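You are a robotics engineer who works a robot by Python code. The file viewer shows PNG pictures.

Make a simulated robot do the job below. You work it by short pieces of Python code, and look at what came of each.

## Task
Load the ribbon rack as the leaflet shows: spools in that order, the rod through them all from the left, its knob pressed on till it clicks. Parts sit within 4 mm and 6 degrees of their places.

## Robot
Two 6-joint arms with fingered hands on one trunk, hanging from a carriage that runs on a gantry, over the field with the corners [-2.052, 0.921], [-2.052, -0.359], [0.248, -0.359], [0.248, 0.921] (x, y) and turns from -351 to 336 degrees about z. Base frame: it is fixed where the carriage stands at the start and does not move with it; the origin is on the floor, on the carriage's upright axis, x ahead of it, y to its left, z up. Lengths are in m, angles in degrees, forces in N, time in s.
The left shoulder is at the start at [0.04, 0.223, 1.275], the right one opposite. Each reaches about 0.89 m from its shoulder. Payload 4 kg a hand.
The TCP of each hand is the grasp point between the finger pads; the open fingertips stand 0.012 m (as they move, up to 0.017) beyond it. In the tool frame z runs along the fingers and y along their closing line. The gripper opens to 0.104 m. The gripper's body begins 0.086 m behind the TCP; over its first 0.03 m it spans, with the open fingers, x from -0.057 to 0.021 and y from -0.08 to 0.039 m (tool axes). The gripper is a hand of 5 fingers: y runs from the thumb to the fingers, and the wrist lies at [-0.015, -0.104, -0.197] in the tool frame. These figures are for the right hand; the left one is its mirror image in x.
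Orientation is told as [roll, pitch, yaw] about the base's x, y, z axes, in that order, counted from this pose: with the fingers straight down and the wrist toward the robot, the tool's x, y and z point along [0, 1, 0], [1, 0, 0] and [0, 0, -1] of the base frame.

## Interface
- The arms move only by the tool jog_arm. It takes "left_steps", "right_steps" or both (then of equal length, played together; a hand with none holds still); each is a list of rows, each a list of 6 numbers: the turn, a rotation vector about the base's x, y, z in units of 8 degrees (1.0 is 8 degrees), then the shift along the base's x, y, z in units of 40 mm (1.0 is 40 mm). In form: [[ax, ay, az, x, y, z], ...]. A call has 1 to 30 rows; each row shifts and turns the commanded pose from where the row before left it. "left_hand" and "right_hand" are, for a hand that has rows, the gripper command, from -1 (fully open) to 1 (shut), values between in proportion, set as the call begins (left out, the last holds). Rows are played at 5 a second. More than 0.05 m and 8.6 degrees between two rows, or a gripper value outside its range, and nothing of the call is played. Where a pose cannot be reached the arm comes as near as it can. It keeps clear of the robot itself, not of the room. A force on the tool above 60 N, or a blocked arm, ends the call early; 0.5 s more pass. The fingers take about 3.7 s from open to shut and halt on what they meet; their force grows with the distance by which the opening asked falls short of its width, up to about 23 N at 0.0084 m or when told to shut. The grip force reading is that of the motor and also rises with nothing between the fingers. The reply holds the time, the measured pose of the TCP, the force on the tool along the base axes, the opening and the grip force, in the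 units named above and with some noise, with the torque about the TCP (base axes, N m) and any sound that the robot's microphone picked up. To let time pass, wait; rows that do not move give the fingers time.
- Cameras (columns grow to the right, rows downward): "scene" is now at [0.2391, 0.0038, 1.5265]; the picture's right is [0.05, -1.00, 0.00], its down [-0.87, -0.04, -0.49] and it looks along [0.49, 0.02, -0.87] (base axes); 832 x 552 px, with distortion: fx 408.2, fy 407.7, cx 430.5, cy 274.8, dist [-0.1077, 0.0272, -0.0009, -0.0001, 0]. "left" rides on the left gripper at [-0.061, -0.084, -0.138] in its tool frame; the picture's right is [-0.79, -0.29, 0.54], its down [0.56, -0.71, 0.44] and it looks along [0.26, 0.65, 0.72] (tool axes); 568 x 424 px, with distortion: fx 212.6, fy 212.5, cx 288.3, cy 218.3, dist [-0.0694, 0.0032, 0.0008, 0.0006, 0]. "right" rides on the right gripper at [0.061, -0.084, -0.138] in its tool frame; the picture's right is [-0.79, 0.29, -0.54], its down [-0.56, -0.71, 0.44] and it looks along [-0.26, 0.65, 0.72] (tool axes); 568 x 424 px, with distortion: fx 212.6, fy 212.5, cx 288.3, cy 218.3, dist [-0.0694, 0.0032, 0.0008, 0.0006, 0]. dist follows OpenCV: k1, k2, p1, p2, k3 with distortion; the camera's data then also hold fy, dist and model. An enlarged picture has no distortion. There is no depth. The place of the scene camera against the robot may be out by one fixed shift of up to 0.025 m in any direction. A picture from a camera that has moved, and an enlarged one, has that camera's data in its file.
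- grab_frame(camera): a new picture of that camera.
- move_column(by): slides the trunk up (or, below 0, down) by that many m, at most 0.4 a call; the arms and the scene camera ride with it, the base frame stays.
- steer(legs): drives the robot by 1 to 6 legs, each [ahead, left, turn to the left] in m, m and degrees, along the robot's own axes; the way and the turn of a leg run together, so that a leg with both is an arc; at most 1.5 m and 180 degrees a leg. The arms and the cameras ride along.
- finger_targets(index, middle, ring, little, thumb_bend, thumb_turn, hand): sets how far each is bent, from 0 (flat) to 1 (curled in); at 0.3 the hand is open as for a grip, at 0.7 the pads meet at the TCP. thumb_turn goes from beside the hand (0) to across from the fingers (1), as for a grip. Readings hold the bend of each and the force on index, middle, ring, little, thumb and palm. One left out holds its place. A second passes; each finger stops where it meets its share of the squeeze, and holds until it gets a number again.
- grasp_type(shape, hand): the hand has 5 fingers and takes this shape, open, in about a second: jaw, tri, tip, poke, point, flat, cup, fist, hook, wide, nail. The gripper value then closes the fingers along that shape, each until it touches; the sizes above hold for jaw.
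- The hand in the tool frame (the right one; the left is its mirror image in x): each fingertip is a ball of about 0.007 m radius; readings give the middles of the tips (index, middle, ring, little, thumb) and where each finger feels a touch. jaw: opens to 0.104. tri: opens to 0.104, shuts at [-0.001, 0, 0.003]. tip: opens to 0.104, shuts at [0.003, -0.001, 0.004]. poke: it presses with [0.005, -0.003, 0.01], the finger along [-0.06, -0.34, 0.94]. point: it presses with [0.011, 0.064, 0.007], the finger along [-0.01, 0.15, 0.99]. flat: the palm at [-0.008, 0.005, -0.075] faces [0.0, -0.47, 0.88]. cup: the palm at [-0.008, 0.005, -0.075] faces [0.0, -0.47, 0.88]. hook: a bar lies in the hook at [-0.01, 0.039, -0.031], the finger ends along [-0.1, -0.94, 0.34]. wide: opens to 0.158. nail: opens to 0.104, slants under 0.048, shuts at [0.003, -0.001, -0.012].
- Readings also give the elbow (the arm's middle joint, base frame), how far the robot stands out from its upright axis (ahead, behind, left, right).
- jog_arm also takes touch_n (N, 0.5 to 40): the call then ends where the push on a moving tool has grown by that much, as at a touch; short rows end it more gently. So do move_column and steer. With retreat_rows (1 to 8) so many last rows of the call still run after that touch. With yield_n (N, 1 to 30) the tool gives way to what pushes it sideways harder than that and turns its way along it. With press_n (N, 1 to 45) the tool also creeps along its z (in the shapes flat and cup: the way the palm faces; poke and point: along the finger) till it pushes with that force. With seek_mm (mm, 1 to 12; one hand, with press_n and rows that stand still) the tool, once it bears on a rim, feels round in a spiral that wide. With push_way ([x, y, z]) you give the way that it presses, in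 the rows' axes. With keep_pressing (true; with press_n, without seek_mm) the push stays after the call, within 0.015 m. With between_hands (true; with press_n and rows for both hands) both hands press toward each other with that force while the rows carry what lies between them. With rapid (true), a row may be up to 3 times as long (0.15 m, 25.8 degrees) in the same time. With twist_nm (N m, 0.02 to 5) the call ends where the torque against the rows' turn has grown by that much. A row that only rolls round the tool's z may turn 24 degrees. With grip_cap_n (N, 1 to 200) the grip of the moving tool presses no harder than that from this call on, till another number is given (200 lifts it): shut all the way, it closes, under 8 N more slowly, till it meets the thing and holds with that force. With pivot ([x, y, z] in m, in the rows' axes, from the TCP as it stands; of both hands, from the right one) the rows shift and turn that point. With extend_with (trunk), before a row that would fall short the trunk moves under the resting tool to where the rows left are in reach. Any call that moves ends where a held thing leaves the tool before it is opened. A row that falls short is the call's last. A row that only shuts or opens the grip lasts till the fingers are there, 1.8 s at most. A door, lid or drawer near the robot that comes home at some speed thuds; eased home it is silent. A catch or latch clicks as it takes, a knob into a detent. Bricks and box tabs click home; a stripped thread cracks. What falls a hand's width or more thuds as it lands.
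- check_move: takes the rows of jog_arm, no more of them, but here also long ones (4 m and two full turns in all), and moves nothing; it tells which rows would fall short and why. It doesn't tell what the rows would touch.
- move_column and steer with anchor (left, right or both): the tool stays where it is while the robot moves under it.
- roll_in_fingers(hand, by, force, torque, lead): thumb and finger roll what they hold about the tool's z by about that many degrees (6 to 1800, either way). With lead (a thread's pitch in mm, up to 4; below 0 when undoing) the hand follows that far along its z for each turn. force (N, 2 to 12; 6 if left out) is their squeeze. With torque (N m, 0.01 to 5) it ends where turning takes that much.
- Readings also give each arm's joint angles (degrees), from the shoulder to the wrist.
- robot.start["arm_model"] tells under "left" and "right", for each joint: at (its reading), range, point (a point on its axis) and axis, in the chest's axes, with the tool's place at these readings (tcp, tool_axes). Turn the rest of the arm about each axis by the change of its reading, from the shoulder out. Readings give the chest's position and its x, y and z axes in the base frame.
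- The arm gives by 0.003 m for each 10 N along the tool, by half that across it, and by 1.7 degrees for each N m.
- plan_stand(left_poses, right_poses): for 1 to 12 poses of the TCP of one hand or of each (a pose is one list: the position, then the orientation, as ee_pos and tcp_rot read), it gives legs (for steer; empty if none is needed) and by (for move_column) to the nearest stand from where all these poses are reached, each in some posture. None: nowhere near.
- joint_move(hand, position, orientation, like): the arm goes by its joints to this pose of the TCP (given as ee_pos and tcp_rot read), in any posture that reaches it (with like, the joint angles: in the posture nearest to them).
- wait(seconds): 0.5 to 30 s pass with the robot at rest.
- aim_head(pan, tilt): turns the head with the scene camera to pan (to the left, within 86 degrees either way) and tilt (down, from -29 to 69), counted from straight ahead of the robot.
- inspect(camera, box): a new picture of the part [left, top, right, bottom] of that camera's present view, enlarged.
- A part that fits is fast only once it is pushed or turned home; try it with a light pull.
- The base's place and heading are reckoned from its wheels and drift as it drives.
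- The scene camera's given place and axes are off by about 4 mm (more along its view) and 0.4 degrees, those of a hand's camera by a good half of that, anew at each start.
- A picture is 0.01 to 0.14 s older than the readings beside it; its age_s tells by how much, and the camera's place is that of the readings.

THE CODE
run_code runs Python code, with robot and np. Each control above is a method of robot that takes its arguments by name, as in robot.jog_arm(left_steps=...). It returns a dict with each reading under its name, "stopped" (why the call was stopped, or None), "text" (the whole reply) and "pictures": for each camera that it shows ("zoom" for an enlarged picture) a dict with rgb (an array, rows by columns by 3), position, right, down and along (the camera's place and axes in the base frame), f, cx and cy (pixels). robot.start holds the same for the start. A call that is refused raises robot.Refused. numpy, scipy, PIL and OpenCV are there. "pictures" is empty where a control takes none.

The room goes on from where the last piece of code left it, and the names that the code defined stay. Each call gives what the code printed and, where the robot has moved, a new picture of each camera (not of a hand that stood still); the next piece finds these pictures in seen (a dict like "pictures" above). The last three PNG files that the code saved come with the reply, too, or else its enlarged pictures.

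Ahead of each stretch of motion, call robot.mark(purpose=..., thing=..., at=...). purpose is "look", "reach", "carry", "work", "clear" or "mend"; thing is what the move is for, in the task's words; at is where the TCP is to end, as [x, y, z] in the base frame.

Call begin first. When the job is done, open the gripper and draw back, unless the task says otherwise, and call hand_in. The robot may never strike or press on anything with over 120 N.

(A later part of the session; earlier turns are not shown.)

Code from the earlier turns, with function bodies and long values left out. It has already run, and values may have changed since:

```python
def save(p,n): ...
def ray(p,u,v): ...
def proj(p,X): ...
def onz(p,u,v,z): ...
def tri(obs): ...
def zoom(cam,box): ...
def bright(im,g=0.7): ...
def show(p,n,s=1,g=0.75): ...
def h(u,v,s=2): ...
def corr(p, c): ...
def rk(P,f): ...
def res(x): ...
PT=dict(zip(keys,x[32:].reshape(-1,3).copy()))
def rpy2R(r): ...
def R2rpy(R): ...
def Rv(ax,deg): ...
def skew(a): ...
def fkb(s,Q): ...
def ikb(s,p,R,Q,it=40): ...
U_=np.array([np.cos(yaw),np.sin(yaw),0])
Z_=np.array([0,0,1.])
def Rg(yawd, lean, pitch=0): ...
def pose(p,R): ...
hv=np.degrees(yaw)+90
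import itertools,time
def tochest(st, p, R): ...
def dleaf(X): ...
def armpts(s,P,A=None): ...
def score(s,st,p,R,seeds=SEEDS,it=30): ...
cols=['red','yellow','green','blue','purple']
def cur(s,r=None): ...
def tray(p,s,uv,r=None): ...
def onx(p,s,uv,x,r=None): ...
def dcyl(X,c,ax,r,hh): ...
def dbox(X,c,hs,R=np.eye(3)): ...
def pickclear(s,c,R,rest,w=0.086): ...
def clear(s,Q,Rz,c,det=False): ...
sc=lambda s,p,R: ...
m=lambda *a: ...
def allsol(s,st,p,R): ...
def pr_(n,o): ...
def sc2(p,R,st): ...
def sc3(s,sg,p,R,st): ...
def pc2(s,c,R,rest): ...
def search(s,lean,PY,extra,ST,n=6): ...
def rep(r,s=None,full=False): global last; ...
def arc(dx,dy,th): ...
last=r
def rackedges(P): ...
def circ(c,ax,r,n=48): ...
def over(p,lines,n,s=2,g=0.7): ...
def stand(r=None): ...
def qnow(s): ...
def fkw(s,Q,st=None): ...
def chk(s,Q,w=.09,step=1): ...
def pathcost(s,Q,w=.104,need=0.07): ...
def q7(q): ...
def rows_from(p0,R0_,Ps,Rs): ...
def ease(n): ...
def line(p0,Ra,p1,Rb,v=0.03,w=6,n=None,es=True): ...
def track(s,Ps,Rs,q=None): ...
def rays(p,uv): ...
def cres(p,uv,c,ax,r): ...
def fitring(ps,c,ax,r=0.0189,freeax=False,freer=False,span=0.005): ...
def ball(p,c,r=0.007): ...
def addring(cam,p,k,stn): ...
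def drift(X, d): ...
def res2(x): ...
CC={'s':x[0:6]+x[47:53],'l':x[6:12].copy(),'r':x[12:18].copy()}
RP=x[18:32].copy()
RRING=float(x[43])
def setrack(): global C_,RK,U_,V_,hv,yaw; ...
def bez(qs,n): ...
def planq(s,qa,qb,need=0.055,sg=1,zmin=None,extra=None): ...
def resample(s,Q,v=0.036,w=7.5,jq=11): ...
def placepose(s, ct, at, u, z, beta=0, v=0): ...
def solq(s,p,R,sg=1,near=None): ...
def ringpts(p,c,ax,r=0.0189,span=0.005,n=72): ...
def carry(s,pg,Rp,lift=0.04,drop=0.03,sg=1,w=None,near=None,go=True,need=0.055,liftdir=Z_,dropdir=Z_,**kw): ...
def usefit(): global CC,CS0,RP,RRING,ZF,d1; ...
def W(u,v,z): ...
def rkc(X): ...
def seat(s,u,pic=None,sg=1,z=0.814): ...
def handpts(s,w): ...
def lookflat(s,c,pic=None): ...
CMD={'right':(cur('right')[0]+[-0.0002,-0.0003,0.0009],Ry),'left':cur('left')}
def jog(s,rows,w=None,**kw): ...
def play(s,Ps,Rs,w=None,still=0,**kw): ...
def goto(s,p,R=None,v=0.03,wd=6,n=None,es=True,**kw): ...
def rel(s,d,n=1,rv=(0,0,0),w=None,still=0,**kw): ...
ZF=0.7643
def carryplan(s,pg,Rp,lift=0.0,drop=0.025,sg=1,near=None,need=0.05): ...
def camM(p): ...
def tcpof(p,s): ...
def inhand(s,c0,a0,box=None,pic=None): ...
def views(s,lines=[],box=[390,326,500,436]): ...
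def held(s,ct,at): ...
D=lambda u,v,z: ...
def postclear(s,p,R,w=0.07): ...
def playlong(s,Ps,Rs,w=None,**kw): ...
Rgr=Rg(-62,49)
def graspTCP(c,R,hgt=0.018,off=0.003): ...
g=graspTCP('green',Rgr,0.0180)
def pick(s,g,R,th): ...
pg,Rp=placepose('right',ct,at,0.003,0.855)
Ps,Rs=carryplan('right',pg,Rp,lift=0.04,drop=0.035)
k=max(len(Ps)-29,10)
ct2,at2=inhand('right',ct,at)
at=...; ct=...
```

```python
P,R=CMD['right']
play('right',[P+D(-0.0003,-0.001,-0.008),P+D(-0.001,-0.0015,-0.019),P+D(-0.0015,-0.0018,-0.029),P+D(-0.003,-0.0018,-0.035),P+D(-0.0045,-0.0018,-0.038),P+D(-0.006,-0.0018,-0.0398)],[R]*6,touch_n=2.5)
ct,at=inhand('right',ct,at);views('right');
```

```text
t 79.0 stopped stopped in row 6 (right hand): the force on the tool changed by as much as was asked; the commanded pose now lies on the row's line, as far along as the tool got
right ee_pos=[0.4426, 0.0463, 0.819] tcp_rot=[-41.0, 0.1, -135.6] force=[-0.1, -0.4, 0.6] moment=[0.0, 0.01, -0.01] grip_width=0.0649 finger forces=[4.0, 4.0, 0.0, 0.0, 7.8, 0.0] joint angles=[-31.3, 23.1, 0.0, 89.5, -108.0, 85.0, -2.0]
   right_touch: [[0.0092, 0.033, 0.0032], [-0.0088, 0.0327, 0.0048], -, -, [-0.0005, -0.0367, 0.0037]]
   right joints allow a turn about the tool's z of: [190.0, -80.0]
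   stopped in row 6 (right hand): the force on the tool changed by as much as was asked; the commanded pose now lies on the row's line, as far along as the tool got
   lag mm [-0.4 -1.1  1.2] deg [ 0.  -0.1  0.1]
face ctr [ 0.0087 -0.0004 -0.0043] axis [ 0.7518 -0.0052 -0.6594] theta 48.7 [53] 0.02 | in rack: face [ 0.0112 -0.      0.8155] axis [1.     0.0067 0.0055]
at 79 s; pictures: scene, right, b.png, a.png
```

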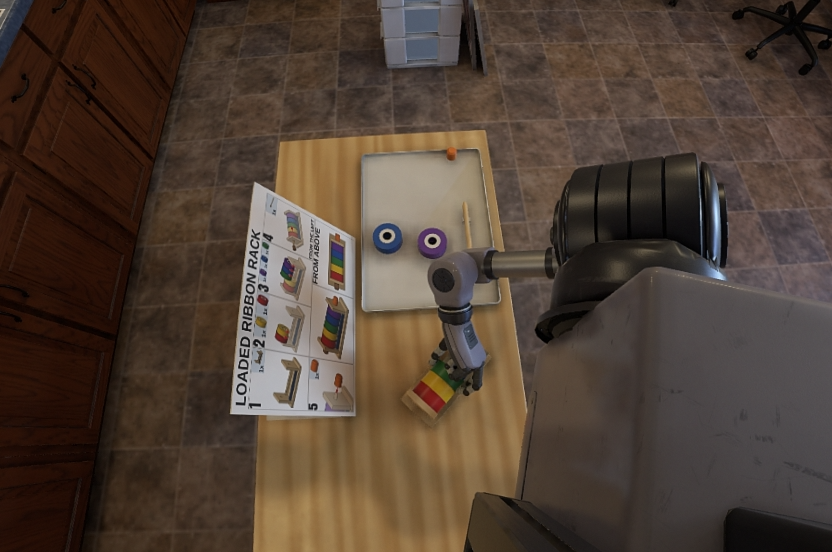

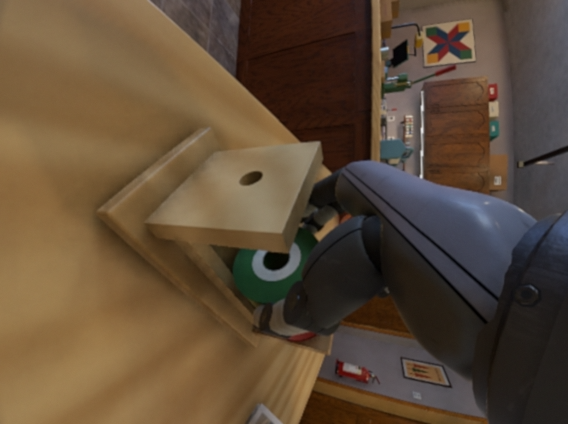

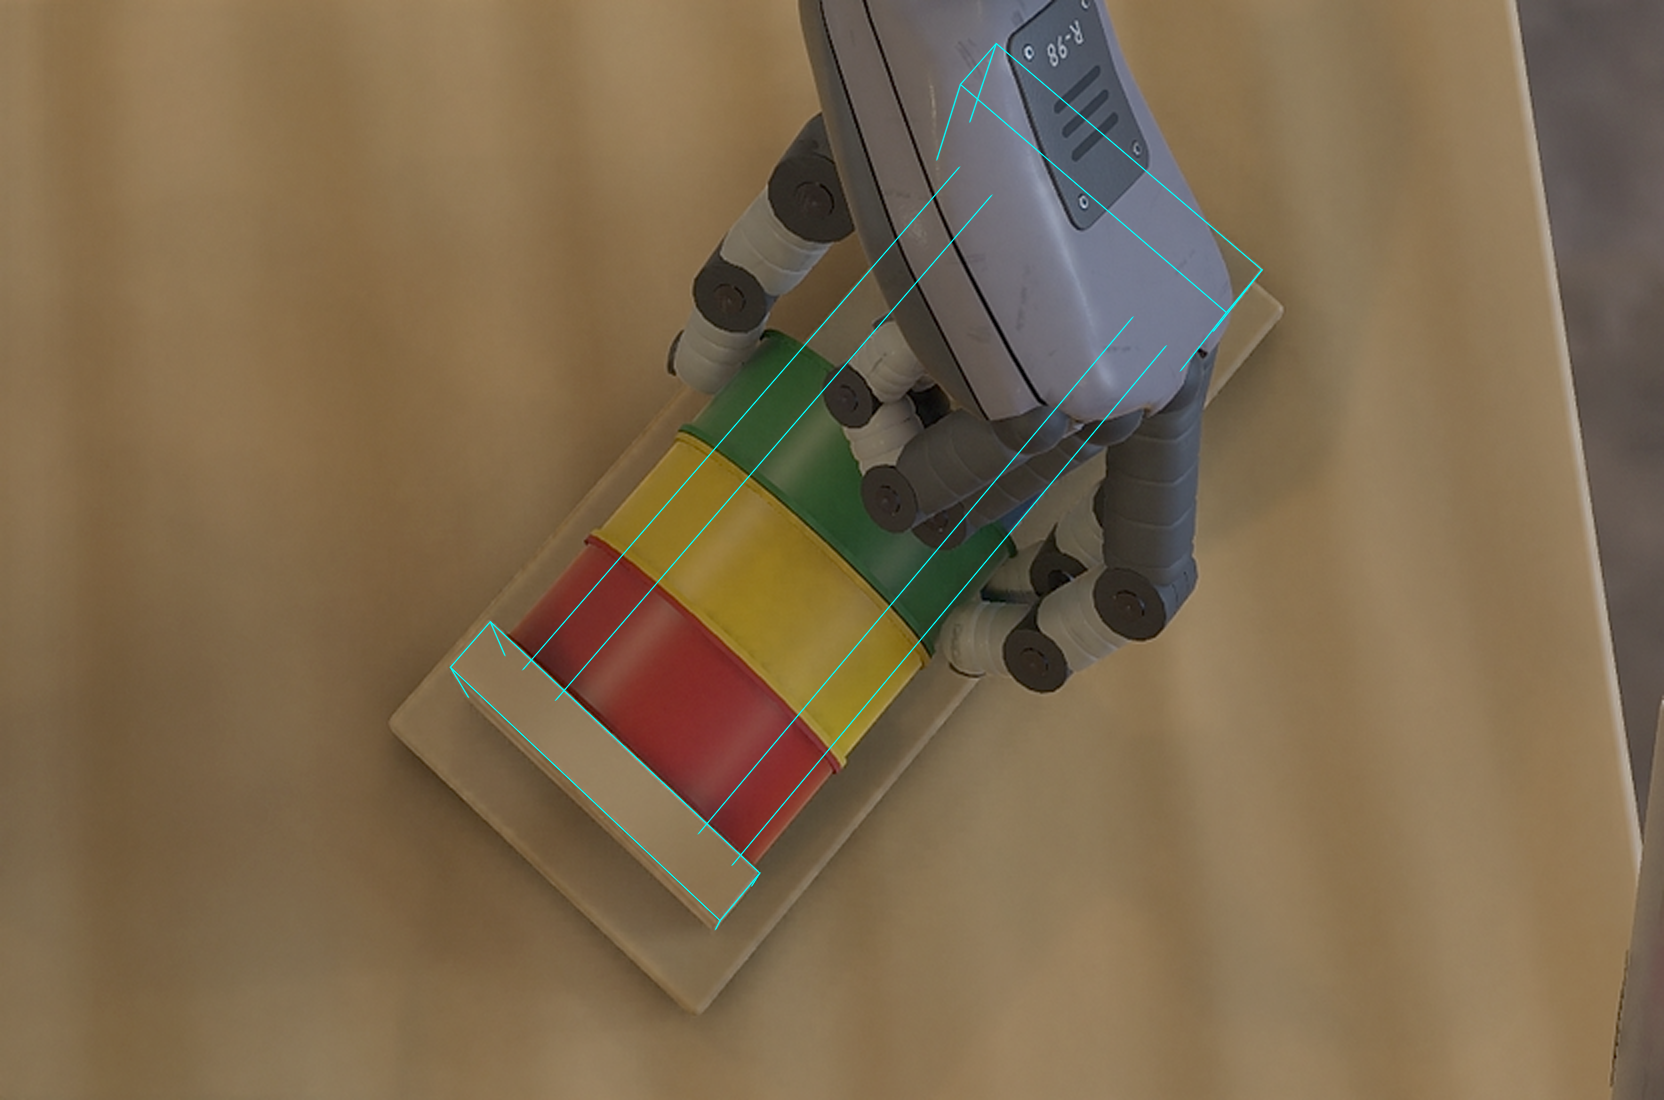

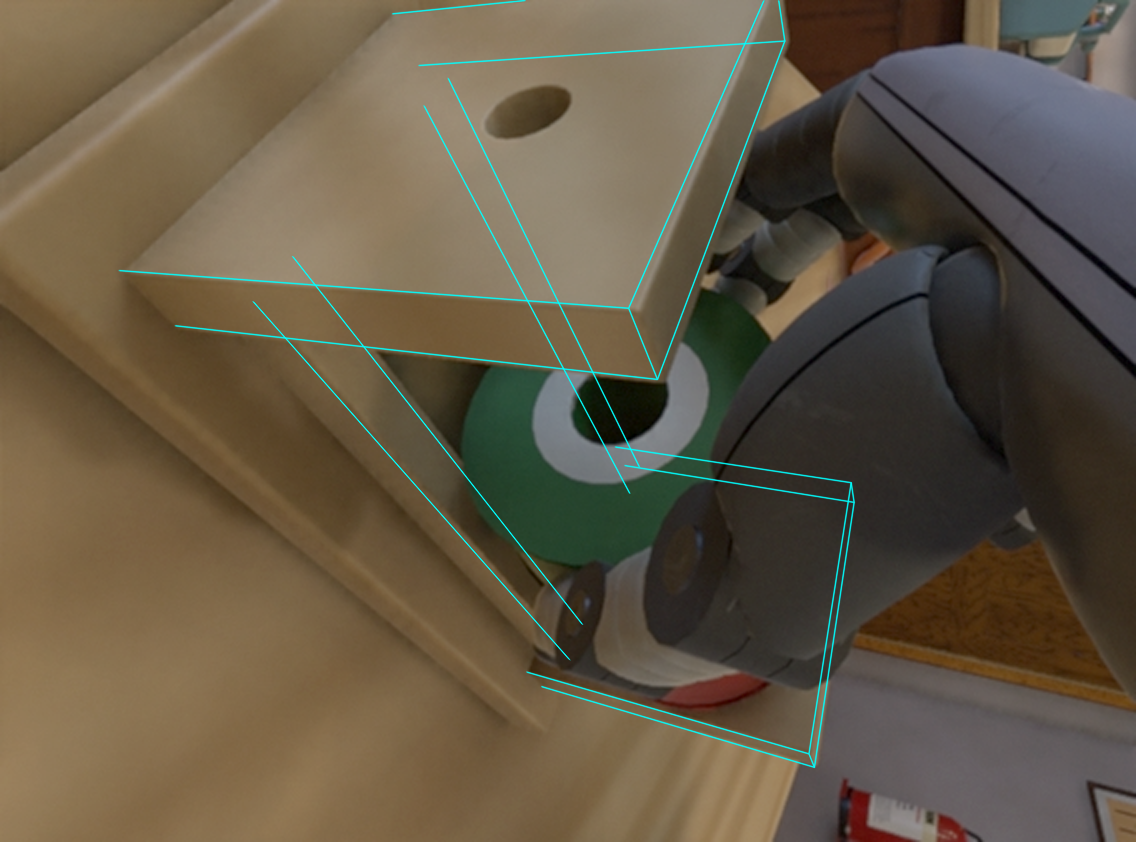

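```python
hh=corr(zoom('right',[225,155,280,200]),CC['r']);hhw=corr(zoom('right',[135,130,335,265]),CC['r'])
P,R=CMD['right']
robot.mark(purpose='clear',thing='green spool',at=[float(v) for v in P+D(0.004,0,0.06)])
rel('right',[0,0,0],w=0.084)
play('right',[P+D(0.0003,0,0.006),P+D(0.001,0,0.02),P+D(0.002,0,0.042),P+D(0.004,0,0.06)],[R]*4)
seat('right',0.011)
over(hh,[circ(W(RP[4]+RP[5],0,RP[11]),U_,r_) for r_ in(.006,.007)],'a.png');over(hhw,rackedges(RP),'b.png')
for st in([0.24,-0.35,60,0.05],[0.24,-0.35,55,0.12],[0.24,-0.3,60,0.12],[0.24,-0.25,55,0.12]):
    print(st)
    for y in(70,90,110):
      for l in(-35,-50):pr_(('knob pick',y,l),allsol('right',st,np.array([1.023,-.015,.782]),Rg(y,l)))
    for l in(40,55):
      for b in(-20,0,20):pr_(('press',l,b),allsol('right',st,W(.115,0,.823),Rg(hv,l,b)))
    for b in(0,15,30,45):
      for u in(-.3,-.093):pr_(('rod',b,u),allsol('left',st,W(u,0,.827),Rg(hv,0,b)))
```

```text
t 80.6 stopped None
right ee_pos=[0.4426, 0.0466, 0.8189] tcp_rot=[-41.0, 0.1, -135.6] force=[0.0, -0.3, 0.5] moment=[0.02, 0.01, -0.01] grip_width=0.0853 finger forces=[0.1, 0.1, 0.1, 0.0, 0.0, 0.0] joint angles=[-31.3, 23.1, 0.0, 89.5, -108.0, 85.0, -2.0]
   left_mean force: [-0.2, 0.05, 0.07]
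   right_mean force: [-0.03, 0.0, 0.36]
   right joints allow a turn about the tool's z of: [190.0, -80.0]
   lag mm [ 0.   0.3 -0.1] deg [0. 0. 0.]
t 82.0 stopped None
right ee_pos=[0.4476, 0.0446, 0.878] tcp_rot=[-41.0, 0.1, -135.6] force=[-0.3, 0.0, 0.2] moment=[0.0, 0.0, 0.02] grip_width=0.0853 finger forces=[0.1, 0.1, 0.0, 0.0, 0.0, 0.0] joint angles=[-36.1, 29.5, 0.0, 102.4, -102.6, 84.5, 7.0]
   right joints allow a turn about the tool's z of: [180.0, -90.0]
   lag mm [ 2.2  1.2 -1. ] deg [0. 0. 0.]
face [0.0113 0.0002 0.8156] axis [1.     0.0025 0.0022] [72] 0.026
[0.24, -0.35, 60, 0.05]
   ('knob pick', 70, -35) 
   ('knob pick', 70, -50) 
   ('knob pick', 90, -35) 
   ('knob pick', 90, -50) 
   ('knob pick', 110, -35) 
   ('knob pick', 110, -50) 
   ('press', 40, -20) [-8, -16, 109, 12, -73, 29] m7 c75 | [-8, 7, 100, -147, 63, -149] m17 c124
   ('press', 40, 0) [-17, -19, 112, 14, -51, 12] m4 c63 | [-16, 4, 102, -146, 40, -165] m7 c113
   ('press', 40, 20) [-23, -18, 111, 33, -30, -15] m5 c64 | [-22, -5, 92, -104, 17, 133] m18 c96
   ('press', 55, -20) [-12, -8, 109, 30, -62, 34] m15 c96 | [-11, 9, 93, -128, 49, -155] m17 c100
   ('press', 55, 0) [-18, -9, 110, 38, -44, 12] m14 c90 | [-17, 4, 91, -111, 31, 170] m2 c90
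   ('press', 55, 20) [-22, -6, 107, 66, -29, -23] m17 c76 | [-20, -4, 84, -72, 28, 111] m19 c76
   ('rod', 0, -0.3) [9, 12, 94, 21, -67, -16] m35 c146 | [9, 27, 81, -139, 57, 156] m16 c154
   ('rod', 0, -0.093) 
   ('rod', 15, -0.3) [0, 15, 98, 29, -48, -18] m38 c137 | [1, 29, 81, -125, 36, 146] m26 c128
   ('rod', 15, -0.093) [-8, -23, 106, 0, -49, -29] m0 c52 | [-8, 1, 102, -162, 45, 158] m2 c86
   ('rod', 30, -0.3) [-6, 17, 98, 44, -28, -30] m40 c102 | [-4, 23, 76, -86, 21, 103] m46 c54
   ('rod', 30, -0.093) [-14, -19, 107, 20, -32, -42] m4 c63 | [-14, 0, 94, -134, 20, 129] m23 c66
   ('rod', 45, -0.3) [-8, 25, 93, 103, -15, -80] m48 c33 | [-5, 16, 72, -40, 25, 51] m39 c9
   ('rod', 45, -0.093) [-18, -11, 106, 61, -19, -74] m12 c34 | [-16, -11, 84, -59, 19, 44] m12 c15
[0.24, -0.35, 55, 0.12]
   ('knob pick', 70, -35) 
   ('knob pick', 70, -50) 
   ('knob pick', 90, -35) 
   ('knob pick', 90, -50) 
   ('knob pick', 110, -35) 
   ('knob pick', 110, -50) 
   ('press', 40, -20) [-5, -16, 93, 14, -62, 22] m7 c73 | [-4, 1, 83, -146, 54, -163] m9 c123
   ('press', 40, 0) [-13, -18, 96, 21, -42, 3] m5 c67 | [-12, -2, 83, -134, 32, 172] m0 c113
   ('press', 40, 20) [-17, -15, 96, 50, -25, -31] m8 c74 | [-16, -11, 74, -76, 20, 95] m12 c87
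   ('press', 55, -20) [-7, -10, 92, 34, -55, 22] m13 c92
   ('press', 55, 0) [-12, -9, 93, 49, -39, -3] m14 c90 | [-11, -2, 71, -97, 31, 143] m21 c90
   ('press', 55, 20) [-14, -4, 88, 86, -31, -46] m19 c76 | [-11, -7, 64, -62, 35, 92] m16 c76
   ('rod', 0, -0.3) [4, 16, 86, 24, -53, -15] m39 c154 | [5, 29, 71, -134, 44, 151] m21 c154
   ('rod', 0, -0.093) [-3, -16, 93, -7, -54, -14] m7 c74
   ('rod', 15, -0.3) [-4, 18, 88, 34, -34, -20] m41 c139 | [-2, 27, 69, -109, 25, 127] m45 c116
   ('rod', 15, -0.093) [-10, -15, 96, 2, -35, -21] m8 c78 | [-10, 5, 91, -158, 30, 159] m6 c86
   ('rod', 30, -0.3) [-8, 20, 87, 61, -17, -44] m43 c96 | [-6, 19, 65, -54, 19, 67] m42 c57
   ('rod', 30, -0.093) [-15, -12, 96, 26, -18, -41] m11 c83 | [-14, -5, 78, -78, 9, 69] m18 c57
   ('rod', 45, -0.3) [-5, 28, 69, 155, -26, -130] m9 c40 | [-4, 15, 58, -21, 33, 32] m38 c25
   ('rod', 45, -0.093) [-15, 3, 89, 129, -13, -128] m26 c39 | [-14, -9, 73, -29, 23, 16] m14 c40
[0.24, -0.3, 60, 0.12]
   ('knob pick', 70, -35) 
   ('knob pick', 70, -50) 
   ('knob pick', 90, -35) 
   ('knob pick', 90, -50) 
   ('knob pick', 110, -35) 
   ('knob pick', 110, -50) 
   ('press', 40, -20) [-15, -9, 104, 20, -61, 26] m14 c94 | [-14, 10, 91, -139, 50, -159] m13 c124
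   ('press', 40, 0) [-22, -11, 105, 25, -39, 8] m12 c86
   ('press', 40, 20) [-26, -8, 103, 56, -21, -29] m15 c93 | [-25, -7, 81, -64, 19, 89] m16 c96
   ('press', 55, -20) [-17, -2, 101, 40, -51, 26] m21 c100
   ('press', 55, 0) [-22, -2, 101, 55, -34, -1] m21 c90 | [-20, 3, 78, -85, 29, 139] m26 c90
   ('press', 55, 20) [-23, 4, 95, 102, -26, -53] m27 c76 | [-21, -3, 72, -52, 34, 89] m20 c76
   ('rod', 0, -0.3) [1, 7, 91, 18, -57, -19] m30 c141 | [2, 23, 79, -141, 48, 153] m19 c154
   ('rod', 0, -0.093) 
   ('rod', 15, -0.3) [-6, 10, 93, 29, -38, -25] m33 c139 | [-5, 22, 76, -119, 27, 132] m40 c119
   ('rod', 15, -0.093) [-14, -4, 93, -158, 30, 148] m6 c86
   ('rod', 30, -0.3) [-10, 13, 92, 56, -21, -46] m36 c96 | [-8, 14, 70, -65, 20, 72] m37 c56
   ('rod', 30, -0.093) [-19, -19, 99, 34, -22, -58] m4 c62 | [-18, -12, 80, -83, 13, 64] m11 c58
   ('rod', 45, -0.3) [-9, 23, 78, 142, -23, -123] m22 c38 | [-7, 10, 63, -30, 32, 34] m33 c23
   ('rod', 45, -0.093) [-19, -6, 93, 110, -18, -119] m17 c37 | [-17, -15, 73, -40, 27, 19] m8 c37
[0.24, -0.25, 55, 0.12]
   ('knob pick', 70, -35) 
   ('knob pick', 70, -50) 
   ('knob pick', 90, -35) 
   ('knob pick', 90, -50) 
   ('knob pick', 110, -35) 
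   ('knob pick', 110, -50) 
   ('press', 40, -20) [-18, -9, 107, 23, -64, 20] m14 c94 | [-18, 10, 94, -136, 51, -165] m7 c124
   ('press', 40, 0) [-26, -10, 108, 31, -42, 1] m13 c90 | [-25, 6, 91, -120, 29, 164] m8 c113
   ('press', 40, 20) [-30, -6, 106, 64, -24, -36] m17 c96 | [-28, -5, 83, -66, 24, 91] m18 c96
   ('press', 55, -20) [-20, -1, 104, 44, -54, 21] m22 c100
   ('press', 55, 0) [-25, 0, 103, 61, -38, -6] m23 c90 | [-23, 4, 80, -85, 33, 137] m27 c90
   ('press', 55, 20) [-26, 6, 96, 104, -30, -55] m29 c76 | [-24, -1, 73, -55, 39, 91] m22 c76
   ('rod', 0, -0.3) [-11, 9, 102, 15, -55, -11] m32 c147 | [-10, 28, 91, -143, 45, 166] m6 c154
   ('rod', 0, -0.093) 
   ('rod', 15, -0.3) [-18, 11, 102, 22, -33, -15] m34 c139 | [-17, 27, 87, -126, 21, 148] m24 c129
   ('rod', 15, -0.093) 
   ('rod', 30, -0.3) [-22, 14, 100, 47, -14, -37] m37 c99 | [-20, 14, 81, -51, 13, 60] m37 c60
   ('rod', 30, -0.093) [-28, -22, 105, 37, -18, -62] m1 c54 | [-27, -17, 86, -67, 11, 45] m6 c68
   ('rod', 45, -0.3) [-19, 10, 75, -18, 29, 24] m33 c32
   ('rod', 45, -0.093) [-27, -4, 94, 139, -18, -145] m19 c46 | [-25, -18, 79, -33, 29, 11] m5 c46
at 82 s; pictures: scene, right, a.png, b.png
```

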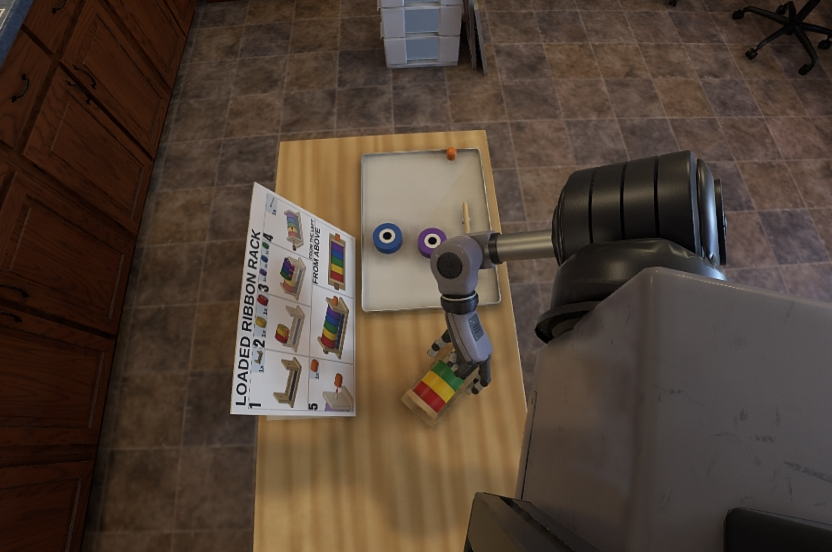

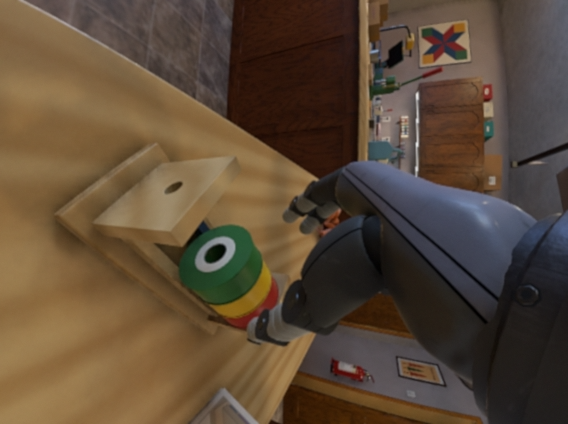

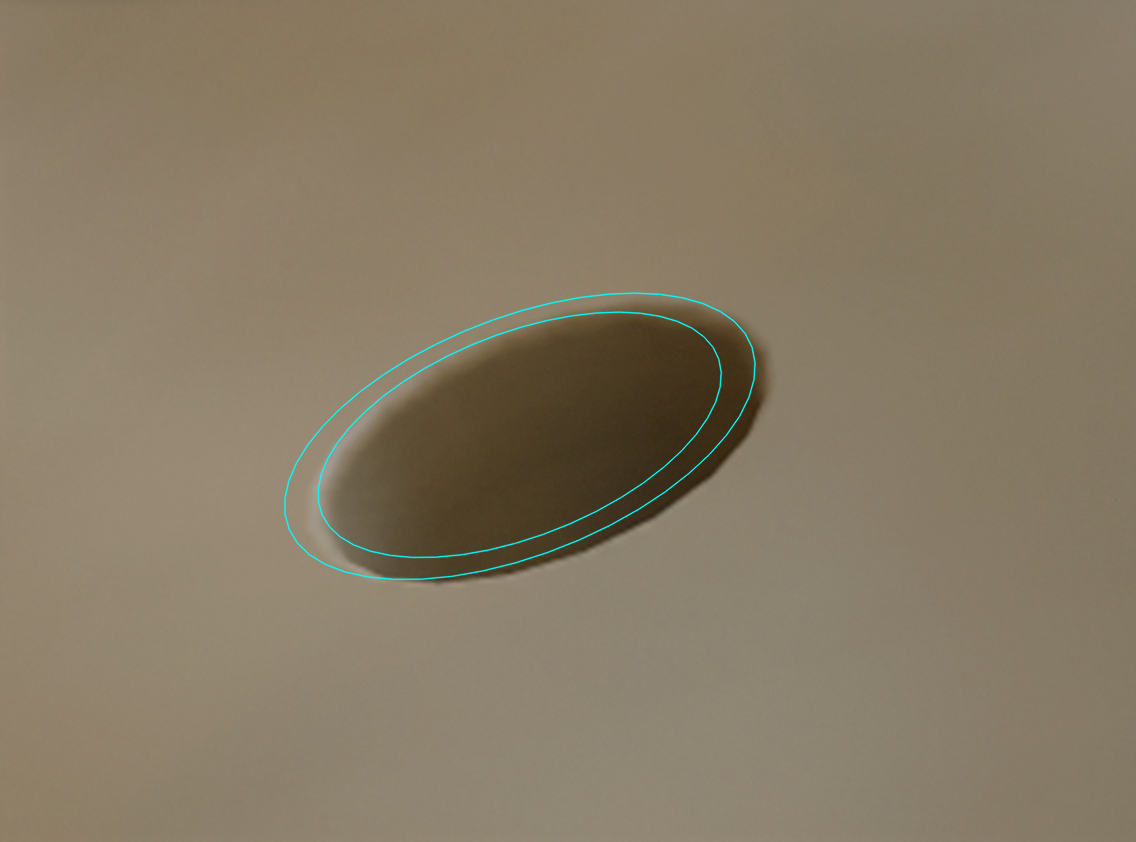

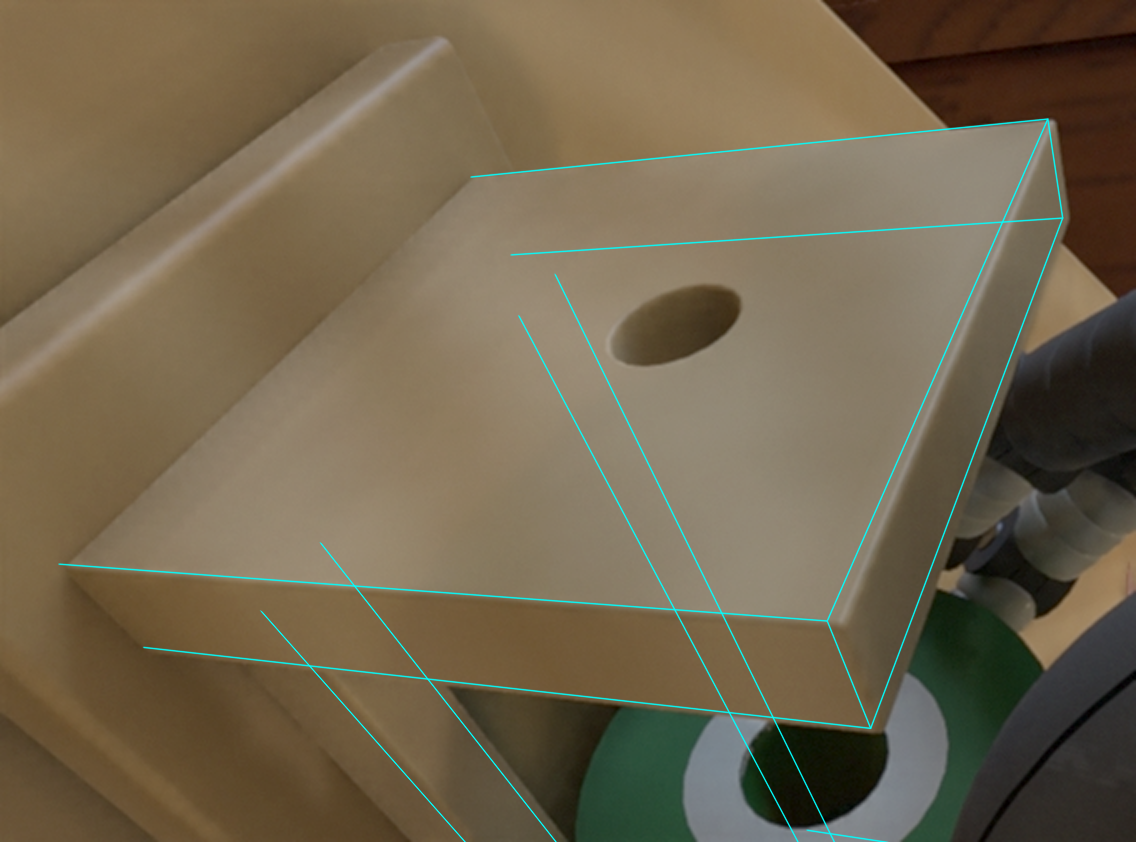

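```python
ST=np.array(list(itertools.product([0.16,0.2,0.24],np.arange(-0.35,-0.1,0.03),np.arange(30,76,5),[-0.1,-0.06,-0.03,0,0.03,0.06,0.1])),float)
def alts(s,sg,al):return np.stack([np.min([sc3(s,sg,p,R,ST)[0] for p,R in a],0) for a in al],1)
RI={sg:alts('left',sg,[[(W(u,0,.827),Rg(hv,0,b)) for u in(-.3,-.19,-.093)] for b in(0,10,20,30)]) for sg in(-1,1)}
KP={sg:alts('right',sg,[[(np.array([1.023,-.015,z]),Rg(y,-40)) for z in(.782,.83)] for y in(70,90,110)]) for sg in(-1,1)}
KR={sg:alts('right',sg,[[(W(u,0,.825),Rg(hv,50,b)) for u in(.10,.14)] for b in(-20,0,20)]) for sg in(-1,1)}
for sl in(-1,1):
  for sr in(-1,1):
    tot=m(RI[sl],KP[sr],KR[sr]) if 0 else np.min([RI[sl].max(1),KP[sr].max(1),KR[sr].max(1)],0);print(sl,sr)
    for i in np.argsort(-tot)[:4]:print(ST[i],round(tot[i],1),*[a[i].round().astype(int).tolist() for a in(RI[sl],KP[sr],KR[sr])])
for st in([0.24,-0.35,3,0.12],[0.2,-0.33,0,0.1]):
    print(st)
    for c,ys in(('blue',(112,122)),('purple',(35,90,120))):
        for y in ys:
            for dz in(.018,.06):pr_((c,y,dz),allsol('left',st,graspTCP(c,Rg(y,-46),dz),Rg(y,-46)))
    for b in(0,):
        for z in(.817,.9):pr_(('pl',b,z),allsol('left',st,W(.05,0,z),Rg(hv-180,44,b)))
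    for b in(0,12):
        for z in(.78,.84):pr_(('rod',b,z),allsol('left',st,np.array([.673,-.031,z]),Rg(90,0,b)))
```

```text
-1 -1
[ 0.24 -0.35 60.    0.03] 2.1 [-99, -99, -99, 2] [-99, 12, -99] [9, 6, 9]
[ 0.24 -0.35 55.    0.  ] 2.1 [1, 1, 2, 4] [-99, 16, -99] [2, -99, 2]
[ 0.24 -0.32 55.    0.03] 1.5 [-99, -99, -99, 2] [-99, 14, -99] [6, 5, 8]
[ 0.24 -0.32 50.    0.  ] 1.2 [0, 0, 1, 3] [-99, 17, -99] [-99, -99, 1]
-1 1
[ 0.24 -0.35 50.   -0.06] 4.8 [4, 3, 3, 5] [-47, 15, -52] [16, 4, 12]
[ 0.24 -0.32 45.   -0.06] 3.2 [3, 2, 1, 3] [-47, 16, -99] [16, -99, 11]
[ 0.24 -0.35 55.    0.  ] 2.5 [1, 1, 2, 4] [-99, 2, -99] [21, 0, 15]
[ 0.24 -0.35 50.   -0.1 ] 1.8 [-6, -7, -1, 2] [-55, 13, 21] [15, 9, 1]
1 -1
[ 0.24 -0.32 65.    0.  ] 15.3 [-99, -99, 4, 16] [24, 23, 31] [15, 11, 12]
[ 0.24 -0.32 65.    0.03] 15.2 [-99, -99, 6, 15] [17, 18, 28] [16, 13, 14]
[ 0.24 -0.35 65.    0.03] 13.8 [-99, -99, 7, 18] [11, 16, -99] [14, 11, 12]
[ 0.24 -0.35 70.    0.03] 13.1 [-99, -99, 8, 13] [17, 16, 26] [19, 15, 10]
1 1
[ 0.24 -0.35 65.    0.  ] 17.7 [-99, -99, 5, 19] [-48, 14, 18] [26, 16, 9]
[ 0.24 -0.32 65.    0.  ] 15.5 [-99, -99, 4, 16] [-50, 16, 27] [29, 16, 9]
[ 0.24 -0.35 65.   -0.03] 14.9 [-99, -99, 3, 15] [-54, 20, 29] [25, 23, 8]
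[ 0.24 -0.32 65.   -0.03] 14.8 [-99, -99, 1, 15] [-56, 21, 29] [28, 22, 7]
[0.24, -0.35, 3, 0.12]
   ('blue', 112, 0.018) [24, 14, 43, 131, 49, -30] m33 c54
   ('blue', 112, 0.06) [20, 8, 39, -61, -48, 163] m9 c65 | [18, 17, 60, 139, 57, -40] m25 c96
   ('blue', 122, 0.018) [36, 11, 23, 122, 53, -16] m21 c54
   ('blue', 122, 0.06) [26, 6, 29, -63, -56, 171] m1 c67 | [24, 14, 53, 134, 64, -32] m30 c96
   ('purple', 35, 0.018) [10, 22, 58, 75, -25, -3] m45 c56 | [14, 20, 31, -59, 28, 123] m29 c27
   ('purple', 35, 0.06) [5, 23, 71, 60, -27, 16] m46 c103 | [7, 24, 46, -73, 26, 144] m28 c60
   ('purple', 90, 0.018) [7, 5, 48, -74, -32, 163] m9 c22 | [5, 12, 70, 138, 40, -49] m26 c55
   ('purple', 90, 0.06) [4, 4, 62, -62, -37, 147] m25 c60 | [2, 14, 81, 145, 47, -56] m19 c95
   ('purple', 120, 0.018) [19, 3, 54, 122, 66, -25] m26 c54
   ('purple', 120, 0.06) [17, -3, 45, -68, -64, 168] m4 c67 | [15, 3, 68, 127, 71, -34] m26 c96
   ('pl', 0, 0.817) [-19, 42, 89, 97, -84, -168] m4 c57 | [-16, 39, 63, -85, 88, -12] m27 c57
   ('pl', 0, 0.9) [-29, 60, 105, 113, -72, -162] m10 c135 | [-26, 51, 81, -72, 83, -1] m32 c107
   ('rod', 0, 0.78) [10, -9, 61, -47, -76, 102] m14 c94 | [9, 3, 78, 145, 86, -91] m19 c107
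   ('rod', 0, 0.84) [8, -10, 75, -47, -85, 94] m13 c89 | [7, 3, 92, 146, 95, -98] m18 c129
   ('rod', 12, 0.78) [12, -11, 51, -63, -76, 113] m12 c87 | [10, -4, 74, 127, 84, -87] m19 c96
   ('rod', 12, 0.84) [9, -13, 67, -63, -83, 102] m10 c82 | [7, -4, 89, 127, 92, -96] m19 c107
[0.2, -0.33, 0, 0.1]
   ('blue', 112, 0.018) [27, 15, 43, 132, 52, -31] m32 c54
   ('blue', 112, 0.06) [23, 9, 38, -59, -52, 161] m11 c64 | [21, 17, 59, 140, 60, -40] m24 c96
   ('blue', 122, 0.018) 
   ('blue', 122, 0.06) [30, 7, 27, -61, -58, 171] m1 c67 | [27, 14, 51, 135, 67, -32] m29 c96
   ('purple', 35, 0.018) [11, 21, 61, 64, -24, 9] m44 c59 | [14, 21, 35, -64, 25, 132] m33 c24
   ('purple', 35, 0.06) [6, 22, 72, 51, -28, 25] m45 c104 | [8, 25, 49, -80, 24, 154] m18 c56
   ('purple', 90, 0.018) [10, 4, 49, -69, -36, 158] m14 c22 | [8, 12, 70, 139, 45, -50] m25 c55
   ('purple', 90, 0.06) [7, 3, 62, -59, -41, 144] m26 c53 | [6, 14, 81, 146, 51, -57] m18 c96
   ('purple', 120, 0.018) [24, 3, 51, 124, 69, -25] m26 c54
   ('purple', 120, 0.06) [21, -3, 42, -66, -67, 167] m5 c67 | [19, 4, 66, 127, 75, -34] m27 c96
   ('pl', 0, 0.817) [-19, 44, 93, 99, -81, -162] m10 c57 | [-16, 40, 67, -83, 86, -5] m29 c57
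   ('pl', 0, 0.9) [-29, 63, 108, 115, -68, -157] m15 c134 | [-25, 52, 85, -70, 80, 4] m35 c104
   ('rod', 0, 0.78) [15, -8, 59, -46, -80, 103] m15 c94 | [13, 3, 76, 146, 89, -90] m18 c107
   ('rod', 0, 0.84) [13, -10, 72, -46, -89, 95] m13 c90 | [12, 3, 89, 146, 99, -97] m16 c129
   ('rod', 12, 0.78) [17, -11, 49, -61, -80, 113] m12 c87 | [15, -3, 71, 128, 88, -86] m20 c96
   ('rod', 12, 0.84) [14, -12, 64, -61, -87, 102] m11 c82 | [12, -4, 86, 127, 95, -96] m19 c108
at 82 s; pictures: none, as the robot has not moved
```

```python
for st in([0.242,-0.33,0,0.1356],[0.242,-0.345,-3,0.1356]):
    print(st);f=lambda o:[a for a in o if a[0][4]>0]
    for c,ys in(('blue',(112,120)),('purple',(25,35,90))):
        for y in ys:
            for dz in(.018,.06):pr_((c,y,dz),f(allsol('left',st,graspTCP(c,Rg(y,-46),dz),Rg(y,-46))))
    for b in(0,):
        for z in(.817,.9):pr_(('pl',b,z),f(allsol('left',st,W(.05,0,z),Rg(hv-180,44,b))))
    for b in(0,12):
        for z in(.78,.84):pr_(('rod',b,z),f(allsol('left',st,np.array([.673,-.031,z]),Rg(90,0,b))))
for y in(105,112,120):print(y,pc2('left','blue',Rg(y,-46),cols[4:]))
```

```text
[0.242, -0.33, 0, 0.1356]
   ('blue', 112, 0.018) [21, 15, 44, 130, 50, -26] m34 c54
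   ('blue', 112, 0.06) [15, 17, 61, 139, 58, -36] m25 c96
   ('blue', 120, 0.018) [29, 12, 32, 125, 55, -17] m30 c54
   ('blue', 120, 0.06) [20, 15, 55, 135, 64, -30] m29 c96
   ('purple', 25, 0.018) [20, 21, 16, -56, 40, 112] m14 c32
   ('purple', 25, 0.06) [9, 25, 39, -67, 35, 132] m37 c66
   ('purple', 35, 0.018) [10, 19, 33, -52, 26, 119] m31 c29
   ('purple', 35, 0.06) [4, 23, 48, -67, 23, 140] m32 c57
   ('purple', 90, 0.018) [4, 11, 69, 134, 41, -44] m30 c54
   ('purple', 90, 0.06) [0, 14, 81, 142, 48, -51] m22 c93
   ('pl', 0, 0.817) [-20, 38, 64, -83, 84, -13] m31 c57
   ('pl', 0, 0.9) [-31, 50, 83, -71, 77, -3] m35 c108
   ('rod', 0, 0.78) [7, 3, 77, 146, 85, -87] m18 c107
   ('rod', 0, 0.84) [5, 3, 91, 146, 95, -94] m18 c130
   ('rod', 12, 0.78) [9, -3, 72, 128, 85, -83] m20 c96
   ('rod', 12, 0.84) [6, -4, 88, 127, 92, -92] m19 c109
[0.242, -0.345, -3, 0.1356]
   ('blue', 112, 0.018) [19, 19, 46, 134, 51, -26] m30 c54
   ('blue', 112, 0.06) [12, 21, 62, 143, 58, -34] m21 c96
   ('blue', 120, 0.018) [25, 17, 36, 131, 55, -19] m33 c54
   ('blue', 120, 0.06) [17, 19, 57, 140, 64, -29] m24 c96
   ('purple', 25, 0.018) [18, 24, 14, -51, 42, 110] m12 c33
   ('purple', 25, 0.06) [6, 28, 39, -60, 35, 130] m37 c66
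   ('purple', 35, 0.018) [8, 22, 33, -46, 27, 117] m31 c29
   ('purple', 35, 0.06) [1, 26, 48, -59, 22, 136] m36 c54
   ('purple', 90, 0.018) [1, 16, 70, 138, 42, -42] m26 c54
   ('purple', 90, 0.06) [-2, 18, 81, 145, 49, -48] m19 c91
   ('pl', 0, 0.817) [-23, 40, 62, -77, 82, -16] m33 c57
   ('pl', 0, 0.9) [-37, 54, 82, -63, 73, -8] m29 c111
   ('rod', 0, 0.78) [5, 8, 79, 151, 87, -86] m13 c107
   ('rod', 0, 0.84) [3, 9, 93, 152, 97, -91] m12 c147
   ('rod', 12, 0.78) [7, 1, 75, 132, 87, -82] m24 c96
   ('rod', 12, 0.84) [4, 2, 90, 132, 95, -91] m20 c125
105 ('rimL', 4)
112 ('rimL', 7)
120 ('rimL', 12)
at 82 s; pictures: none, as the robot has not moved
```

```python
P,R=CMD['right']
robot.mark(purpose='clear',thing='green spool',at=[float(v) for v in P+[0.02,0,0.07]])
goto('right',P+[0.02,0,0.07],R)
sA=zoom('scene',[390,326,500,436]);sB=zoom('scene',[355,140,505,320])
def legsto(X,Y,H,n):
    x0_,y0_,h0=last['robot x, y, heading'];L=[]
    for i in range(n):
        d=Rv(Z_,-(h0+(H-h0)*i/n))@np.array([(X-x0_)/n,(Y-y0_)/n,0]);L.append(arc(d[0],d[1],(H-h0)/n))
    return L
robot.mark(purpose='reach',thing='blue spool',at=[0.783,0.165,0.783])
rep(robot.steer(legs=legsto(0.241,-0.338,-1,4)));print(last['robot x, y, heading'],stand())
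last=robot.aim_head(pan=78,tilt=62);CMD={s:cur(s) for s in('left','right')}
```

```text
t 83.1 stopped None
right ee_pos=[0.4665, 0.0441, 0.9504] tcp_rot=[-40.8, 0.1, -135.6] force=[0.8, -0.6, -0.6] moment=[0.02, 0.01, 0.02] grip_width=0.0853 finger forces=[0.0, 0.0, 0.0, 0.0, 0.0, 0.1] joint angles=[-40.3, 43.4, 0.0, 113.6, -91.4, 78.9, 15.6]
   right joints allow a turn about the tool's z of: [140.0, -100.0]
   lag mm [1.1 0.7 1.4] deg [-0.1 -0.1 -0. ]
t 87.7 stopped None
left ee_pos=[0.8068, -0.0669, 1.2206] tcp_rot=[0.0, 0.0, -0.7] force=[0.0, -0.3, -0.2] moment=[0.01, 0.0, 0.03] grip_width=0.1039 finger forces=[0.1, 0.0, 0.1, 0.0, 0.0, 0.1] joint angles=[38.8, 0.8, 0.0, 112.5, 0.8, -114.3, 0.3]
right ee_pos=[0.3867, -0.5358, 0.9494] tcp_rot=[-40.9, 0.1, 150.0] force=[-0.3, 0.2, -0.6] moment=[0.01, -0.02, 0.0] grip_width=0.0853 finger forces=[0.0, 0.1, 0.0, 0.0, 0.0, 0.0] joint angles=[-40.3, 43.4, 0.0, 113.5, -91.4, 78.9, 15.4]
[0.2422, -0.3297, -0.9] [ 0.2435 -0.3343 -0.7563  0.1358]
at 90 s; pictures: scene, right, left, 134_zoom.png, 135_zoom.png
```

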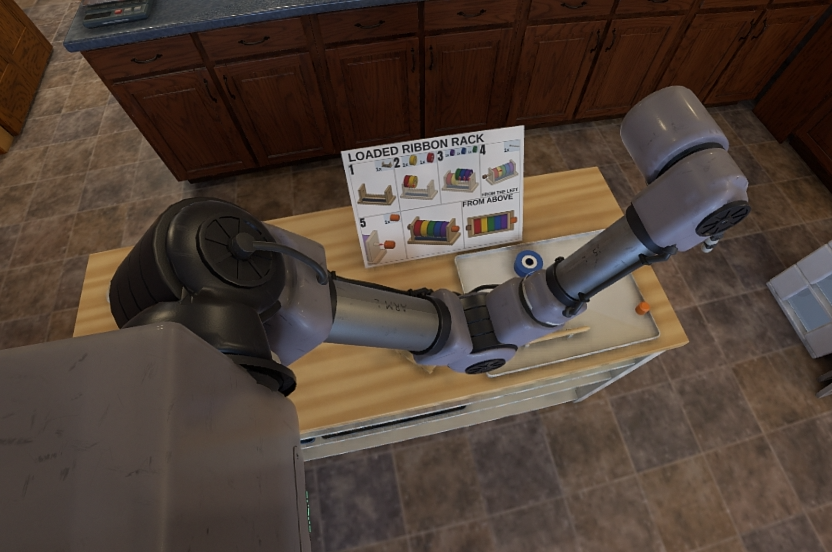

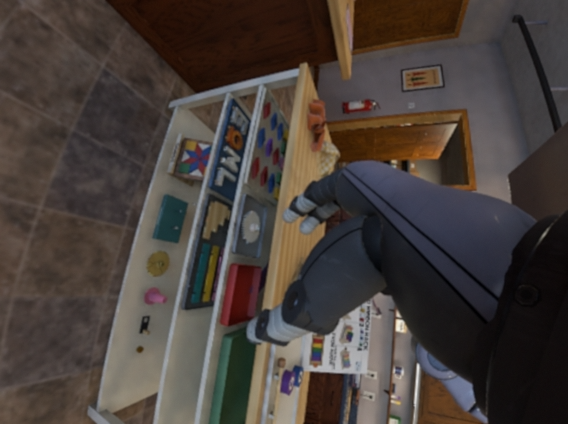

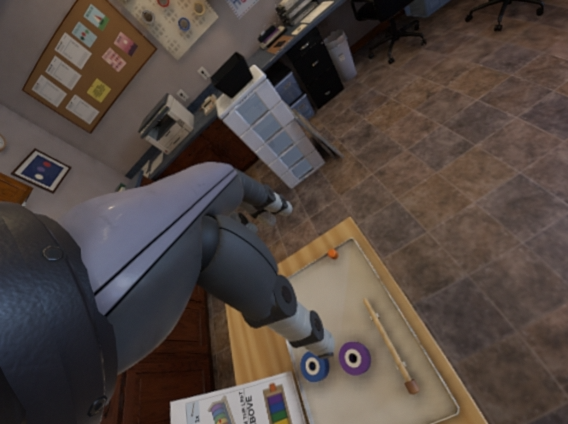

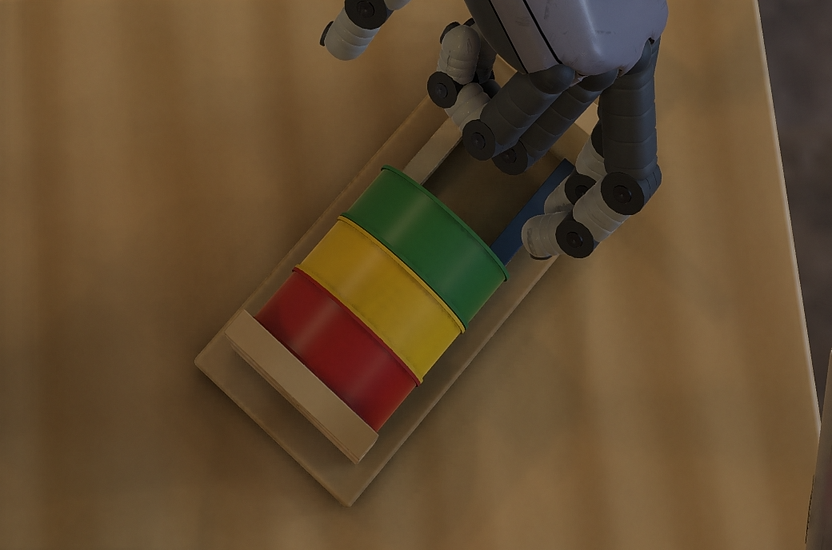

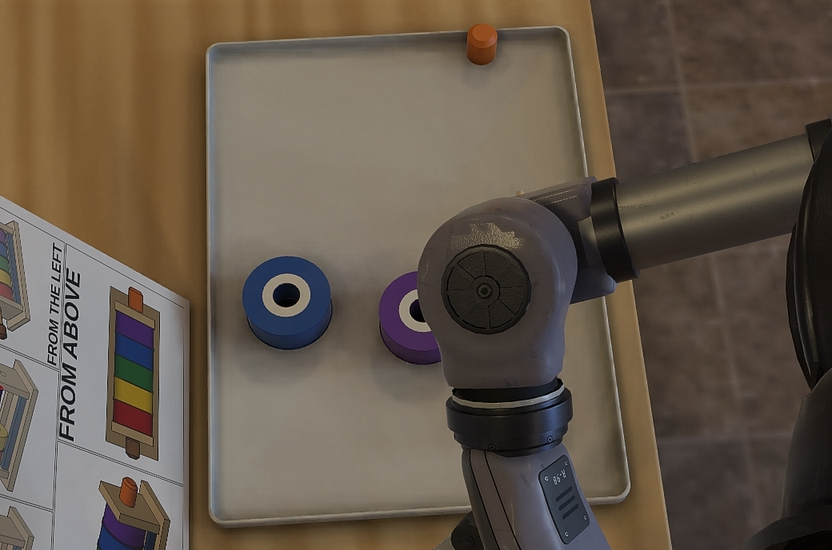

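```python
l5=zoom('left',[290,240,430,400]);s2a=zoom('scene',[500,240,560,290])
for c in('blue','purple'):print(c,PT[c],fitring([corr(l5,CC['l'])],PT[c],Z_,RRING,span=0.008))
print(fitring([corr(s2a,CC['s']),corr(l5,CC['l'])],PT['blue'],Z_,RRING,span=0.008))
Rb=Rg(116,-46);g=graspTCP('blue',Rb,0.018,0.003)
qb=solq('left',g+[0,-0.01,0.10],Rb);chk('left',np.linspace(qnow('left'),qb,14),.104)
```

```text
blue [0.784  0.1651 0.7927] (array([0.7789, 0.1591, 0.8044]), array([0., 0., 1.]), np.float64(0.019129227924647545), [72], 6.631006707099284e-05)
purple [0.7635 0.0579 0.7927] (array([0.7596, 0.0552, 0.7999]), array([0., 0., 1.]), np.float64(0.019129227924647545), [72], 4.573291299238974e-05)
(array([0.7777, 0.1512, 0.8205]), array([0., 0., 1.]), np.float64(0.019129227924647545), [37, 72], 0.0007225836191556805)
   goal [12, 19, 76, 144, 71, -41] m20 c154
0 [ 0.806 -0.068  1.22 ] [  39    1  112    1 -114    0] tab,rack,leaf,body [311 259 444 140] hand leaf 472 low 1.209
1 [ 0.852 -0.096  1.212] [  37    2  110   12 -100   -3] tab,rack,leaf,body [302 247 433 141] hand leaf 491 low 1.192
2 [ 0.887 -0.128  1.21 ] [ 35   4 107  23 -86  -6] tab,rack,leaf,body [294 237 421 142] hand leaf 502 low 1.179
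3 [ 0.912 -0.156  1.215] [ 33   5 104  34 -71  -9] tab,rack,leaf,body [287 227 410 144] hand leaf 487 low 1.173
4 [ 0.93  -0.173  1.224] [ 30   6 101  45 -57 -12] tab,rack,leaf,body [280 218 400 145] hand leaf 465 low 1.174
5 [ 0.944 -0.173  1.235] [ 28   8  98  56 -43 -16] tab,rack,leaf,body [274 211 389 147] hand leaf 445 low 1.179
6 [ 0.955 -0.155  1.242] [ 26   9  96  67 -29 -19] tab,rack,leaf,body [269 205 379 150] hand leaf 424 low 1.176
7 [ 0.965 -0.118  1.237] [ 24  11  93  78 -14 -22] tab,rack,leaf,body [264 200 369 152] hand leaf 405 low 1.14
8 [ 0.97  -0.066  1.215] [ 22  12  90  89   0 -25] tab,rack,leaf,body [259 196 360 155] hand leaf 386 low 1.106
9 [ 0.966 -0.007  1.173] [ 20  13  87 100  14 -28] tab,rack,leaf,body [250 193 348 159] hand leaf 352 low 1.074
10 [0.949 0.052 1.112] [ 18  15  84 111  28 -31] tab,rack,leaf,body [220 190 312 162] hand leaf 284 low 1.044
11 [0.913 0.103 1.037] [ 16  16  82 122  43 -35] tab,rack,leaf,body [194 179 267 166] hand leaf 215 low 0.997
12 [0.856 0.138 0.957] [ 14  18  79 133  57 -38] tab,rack,leaf,body [172 170 229 170] hand leaf 130 low 0.929
13 [0.781 0.154 0.882] [ 12  19  76 144  71 -41] tab,rack,leaf,body [154 161 202 174] hand leaf 79 low 0.865
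at 90 s; pictures: 139_zoom.png, 140_zoom.png
```

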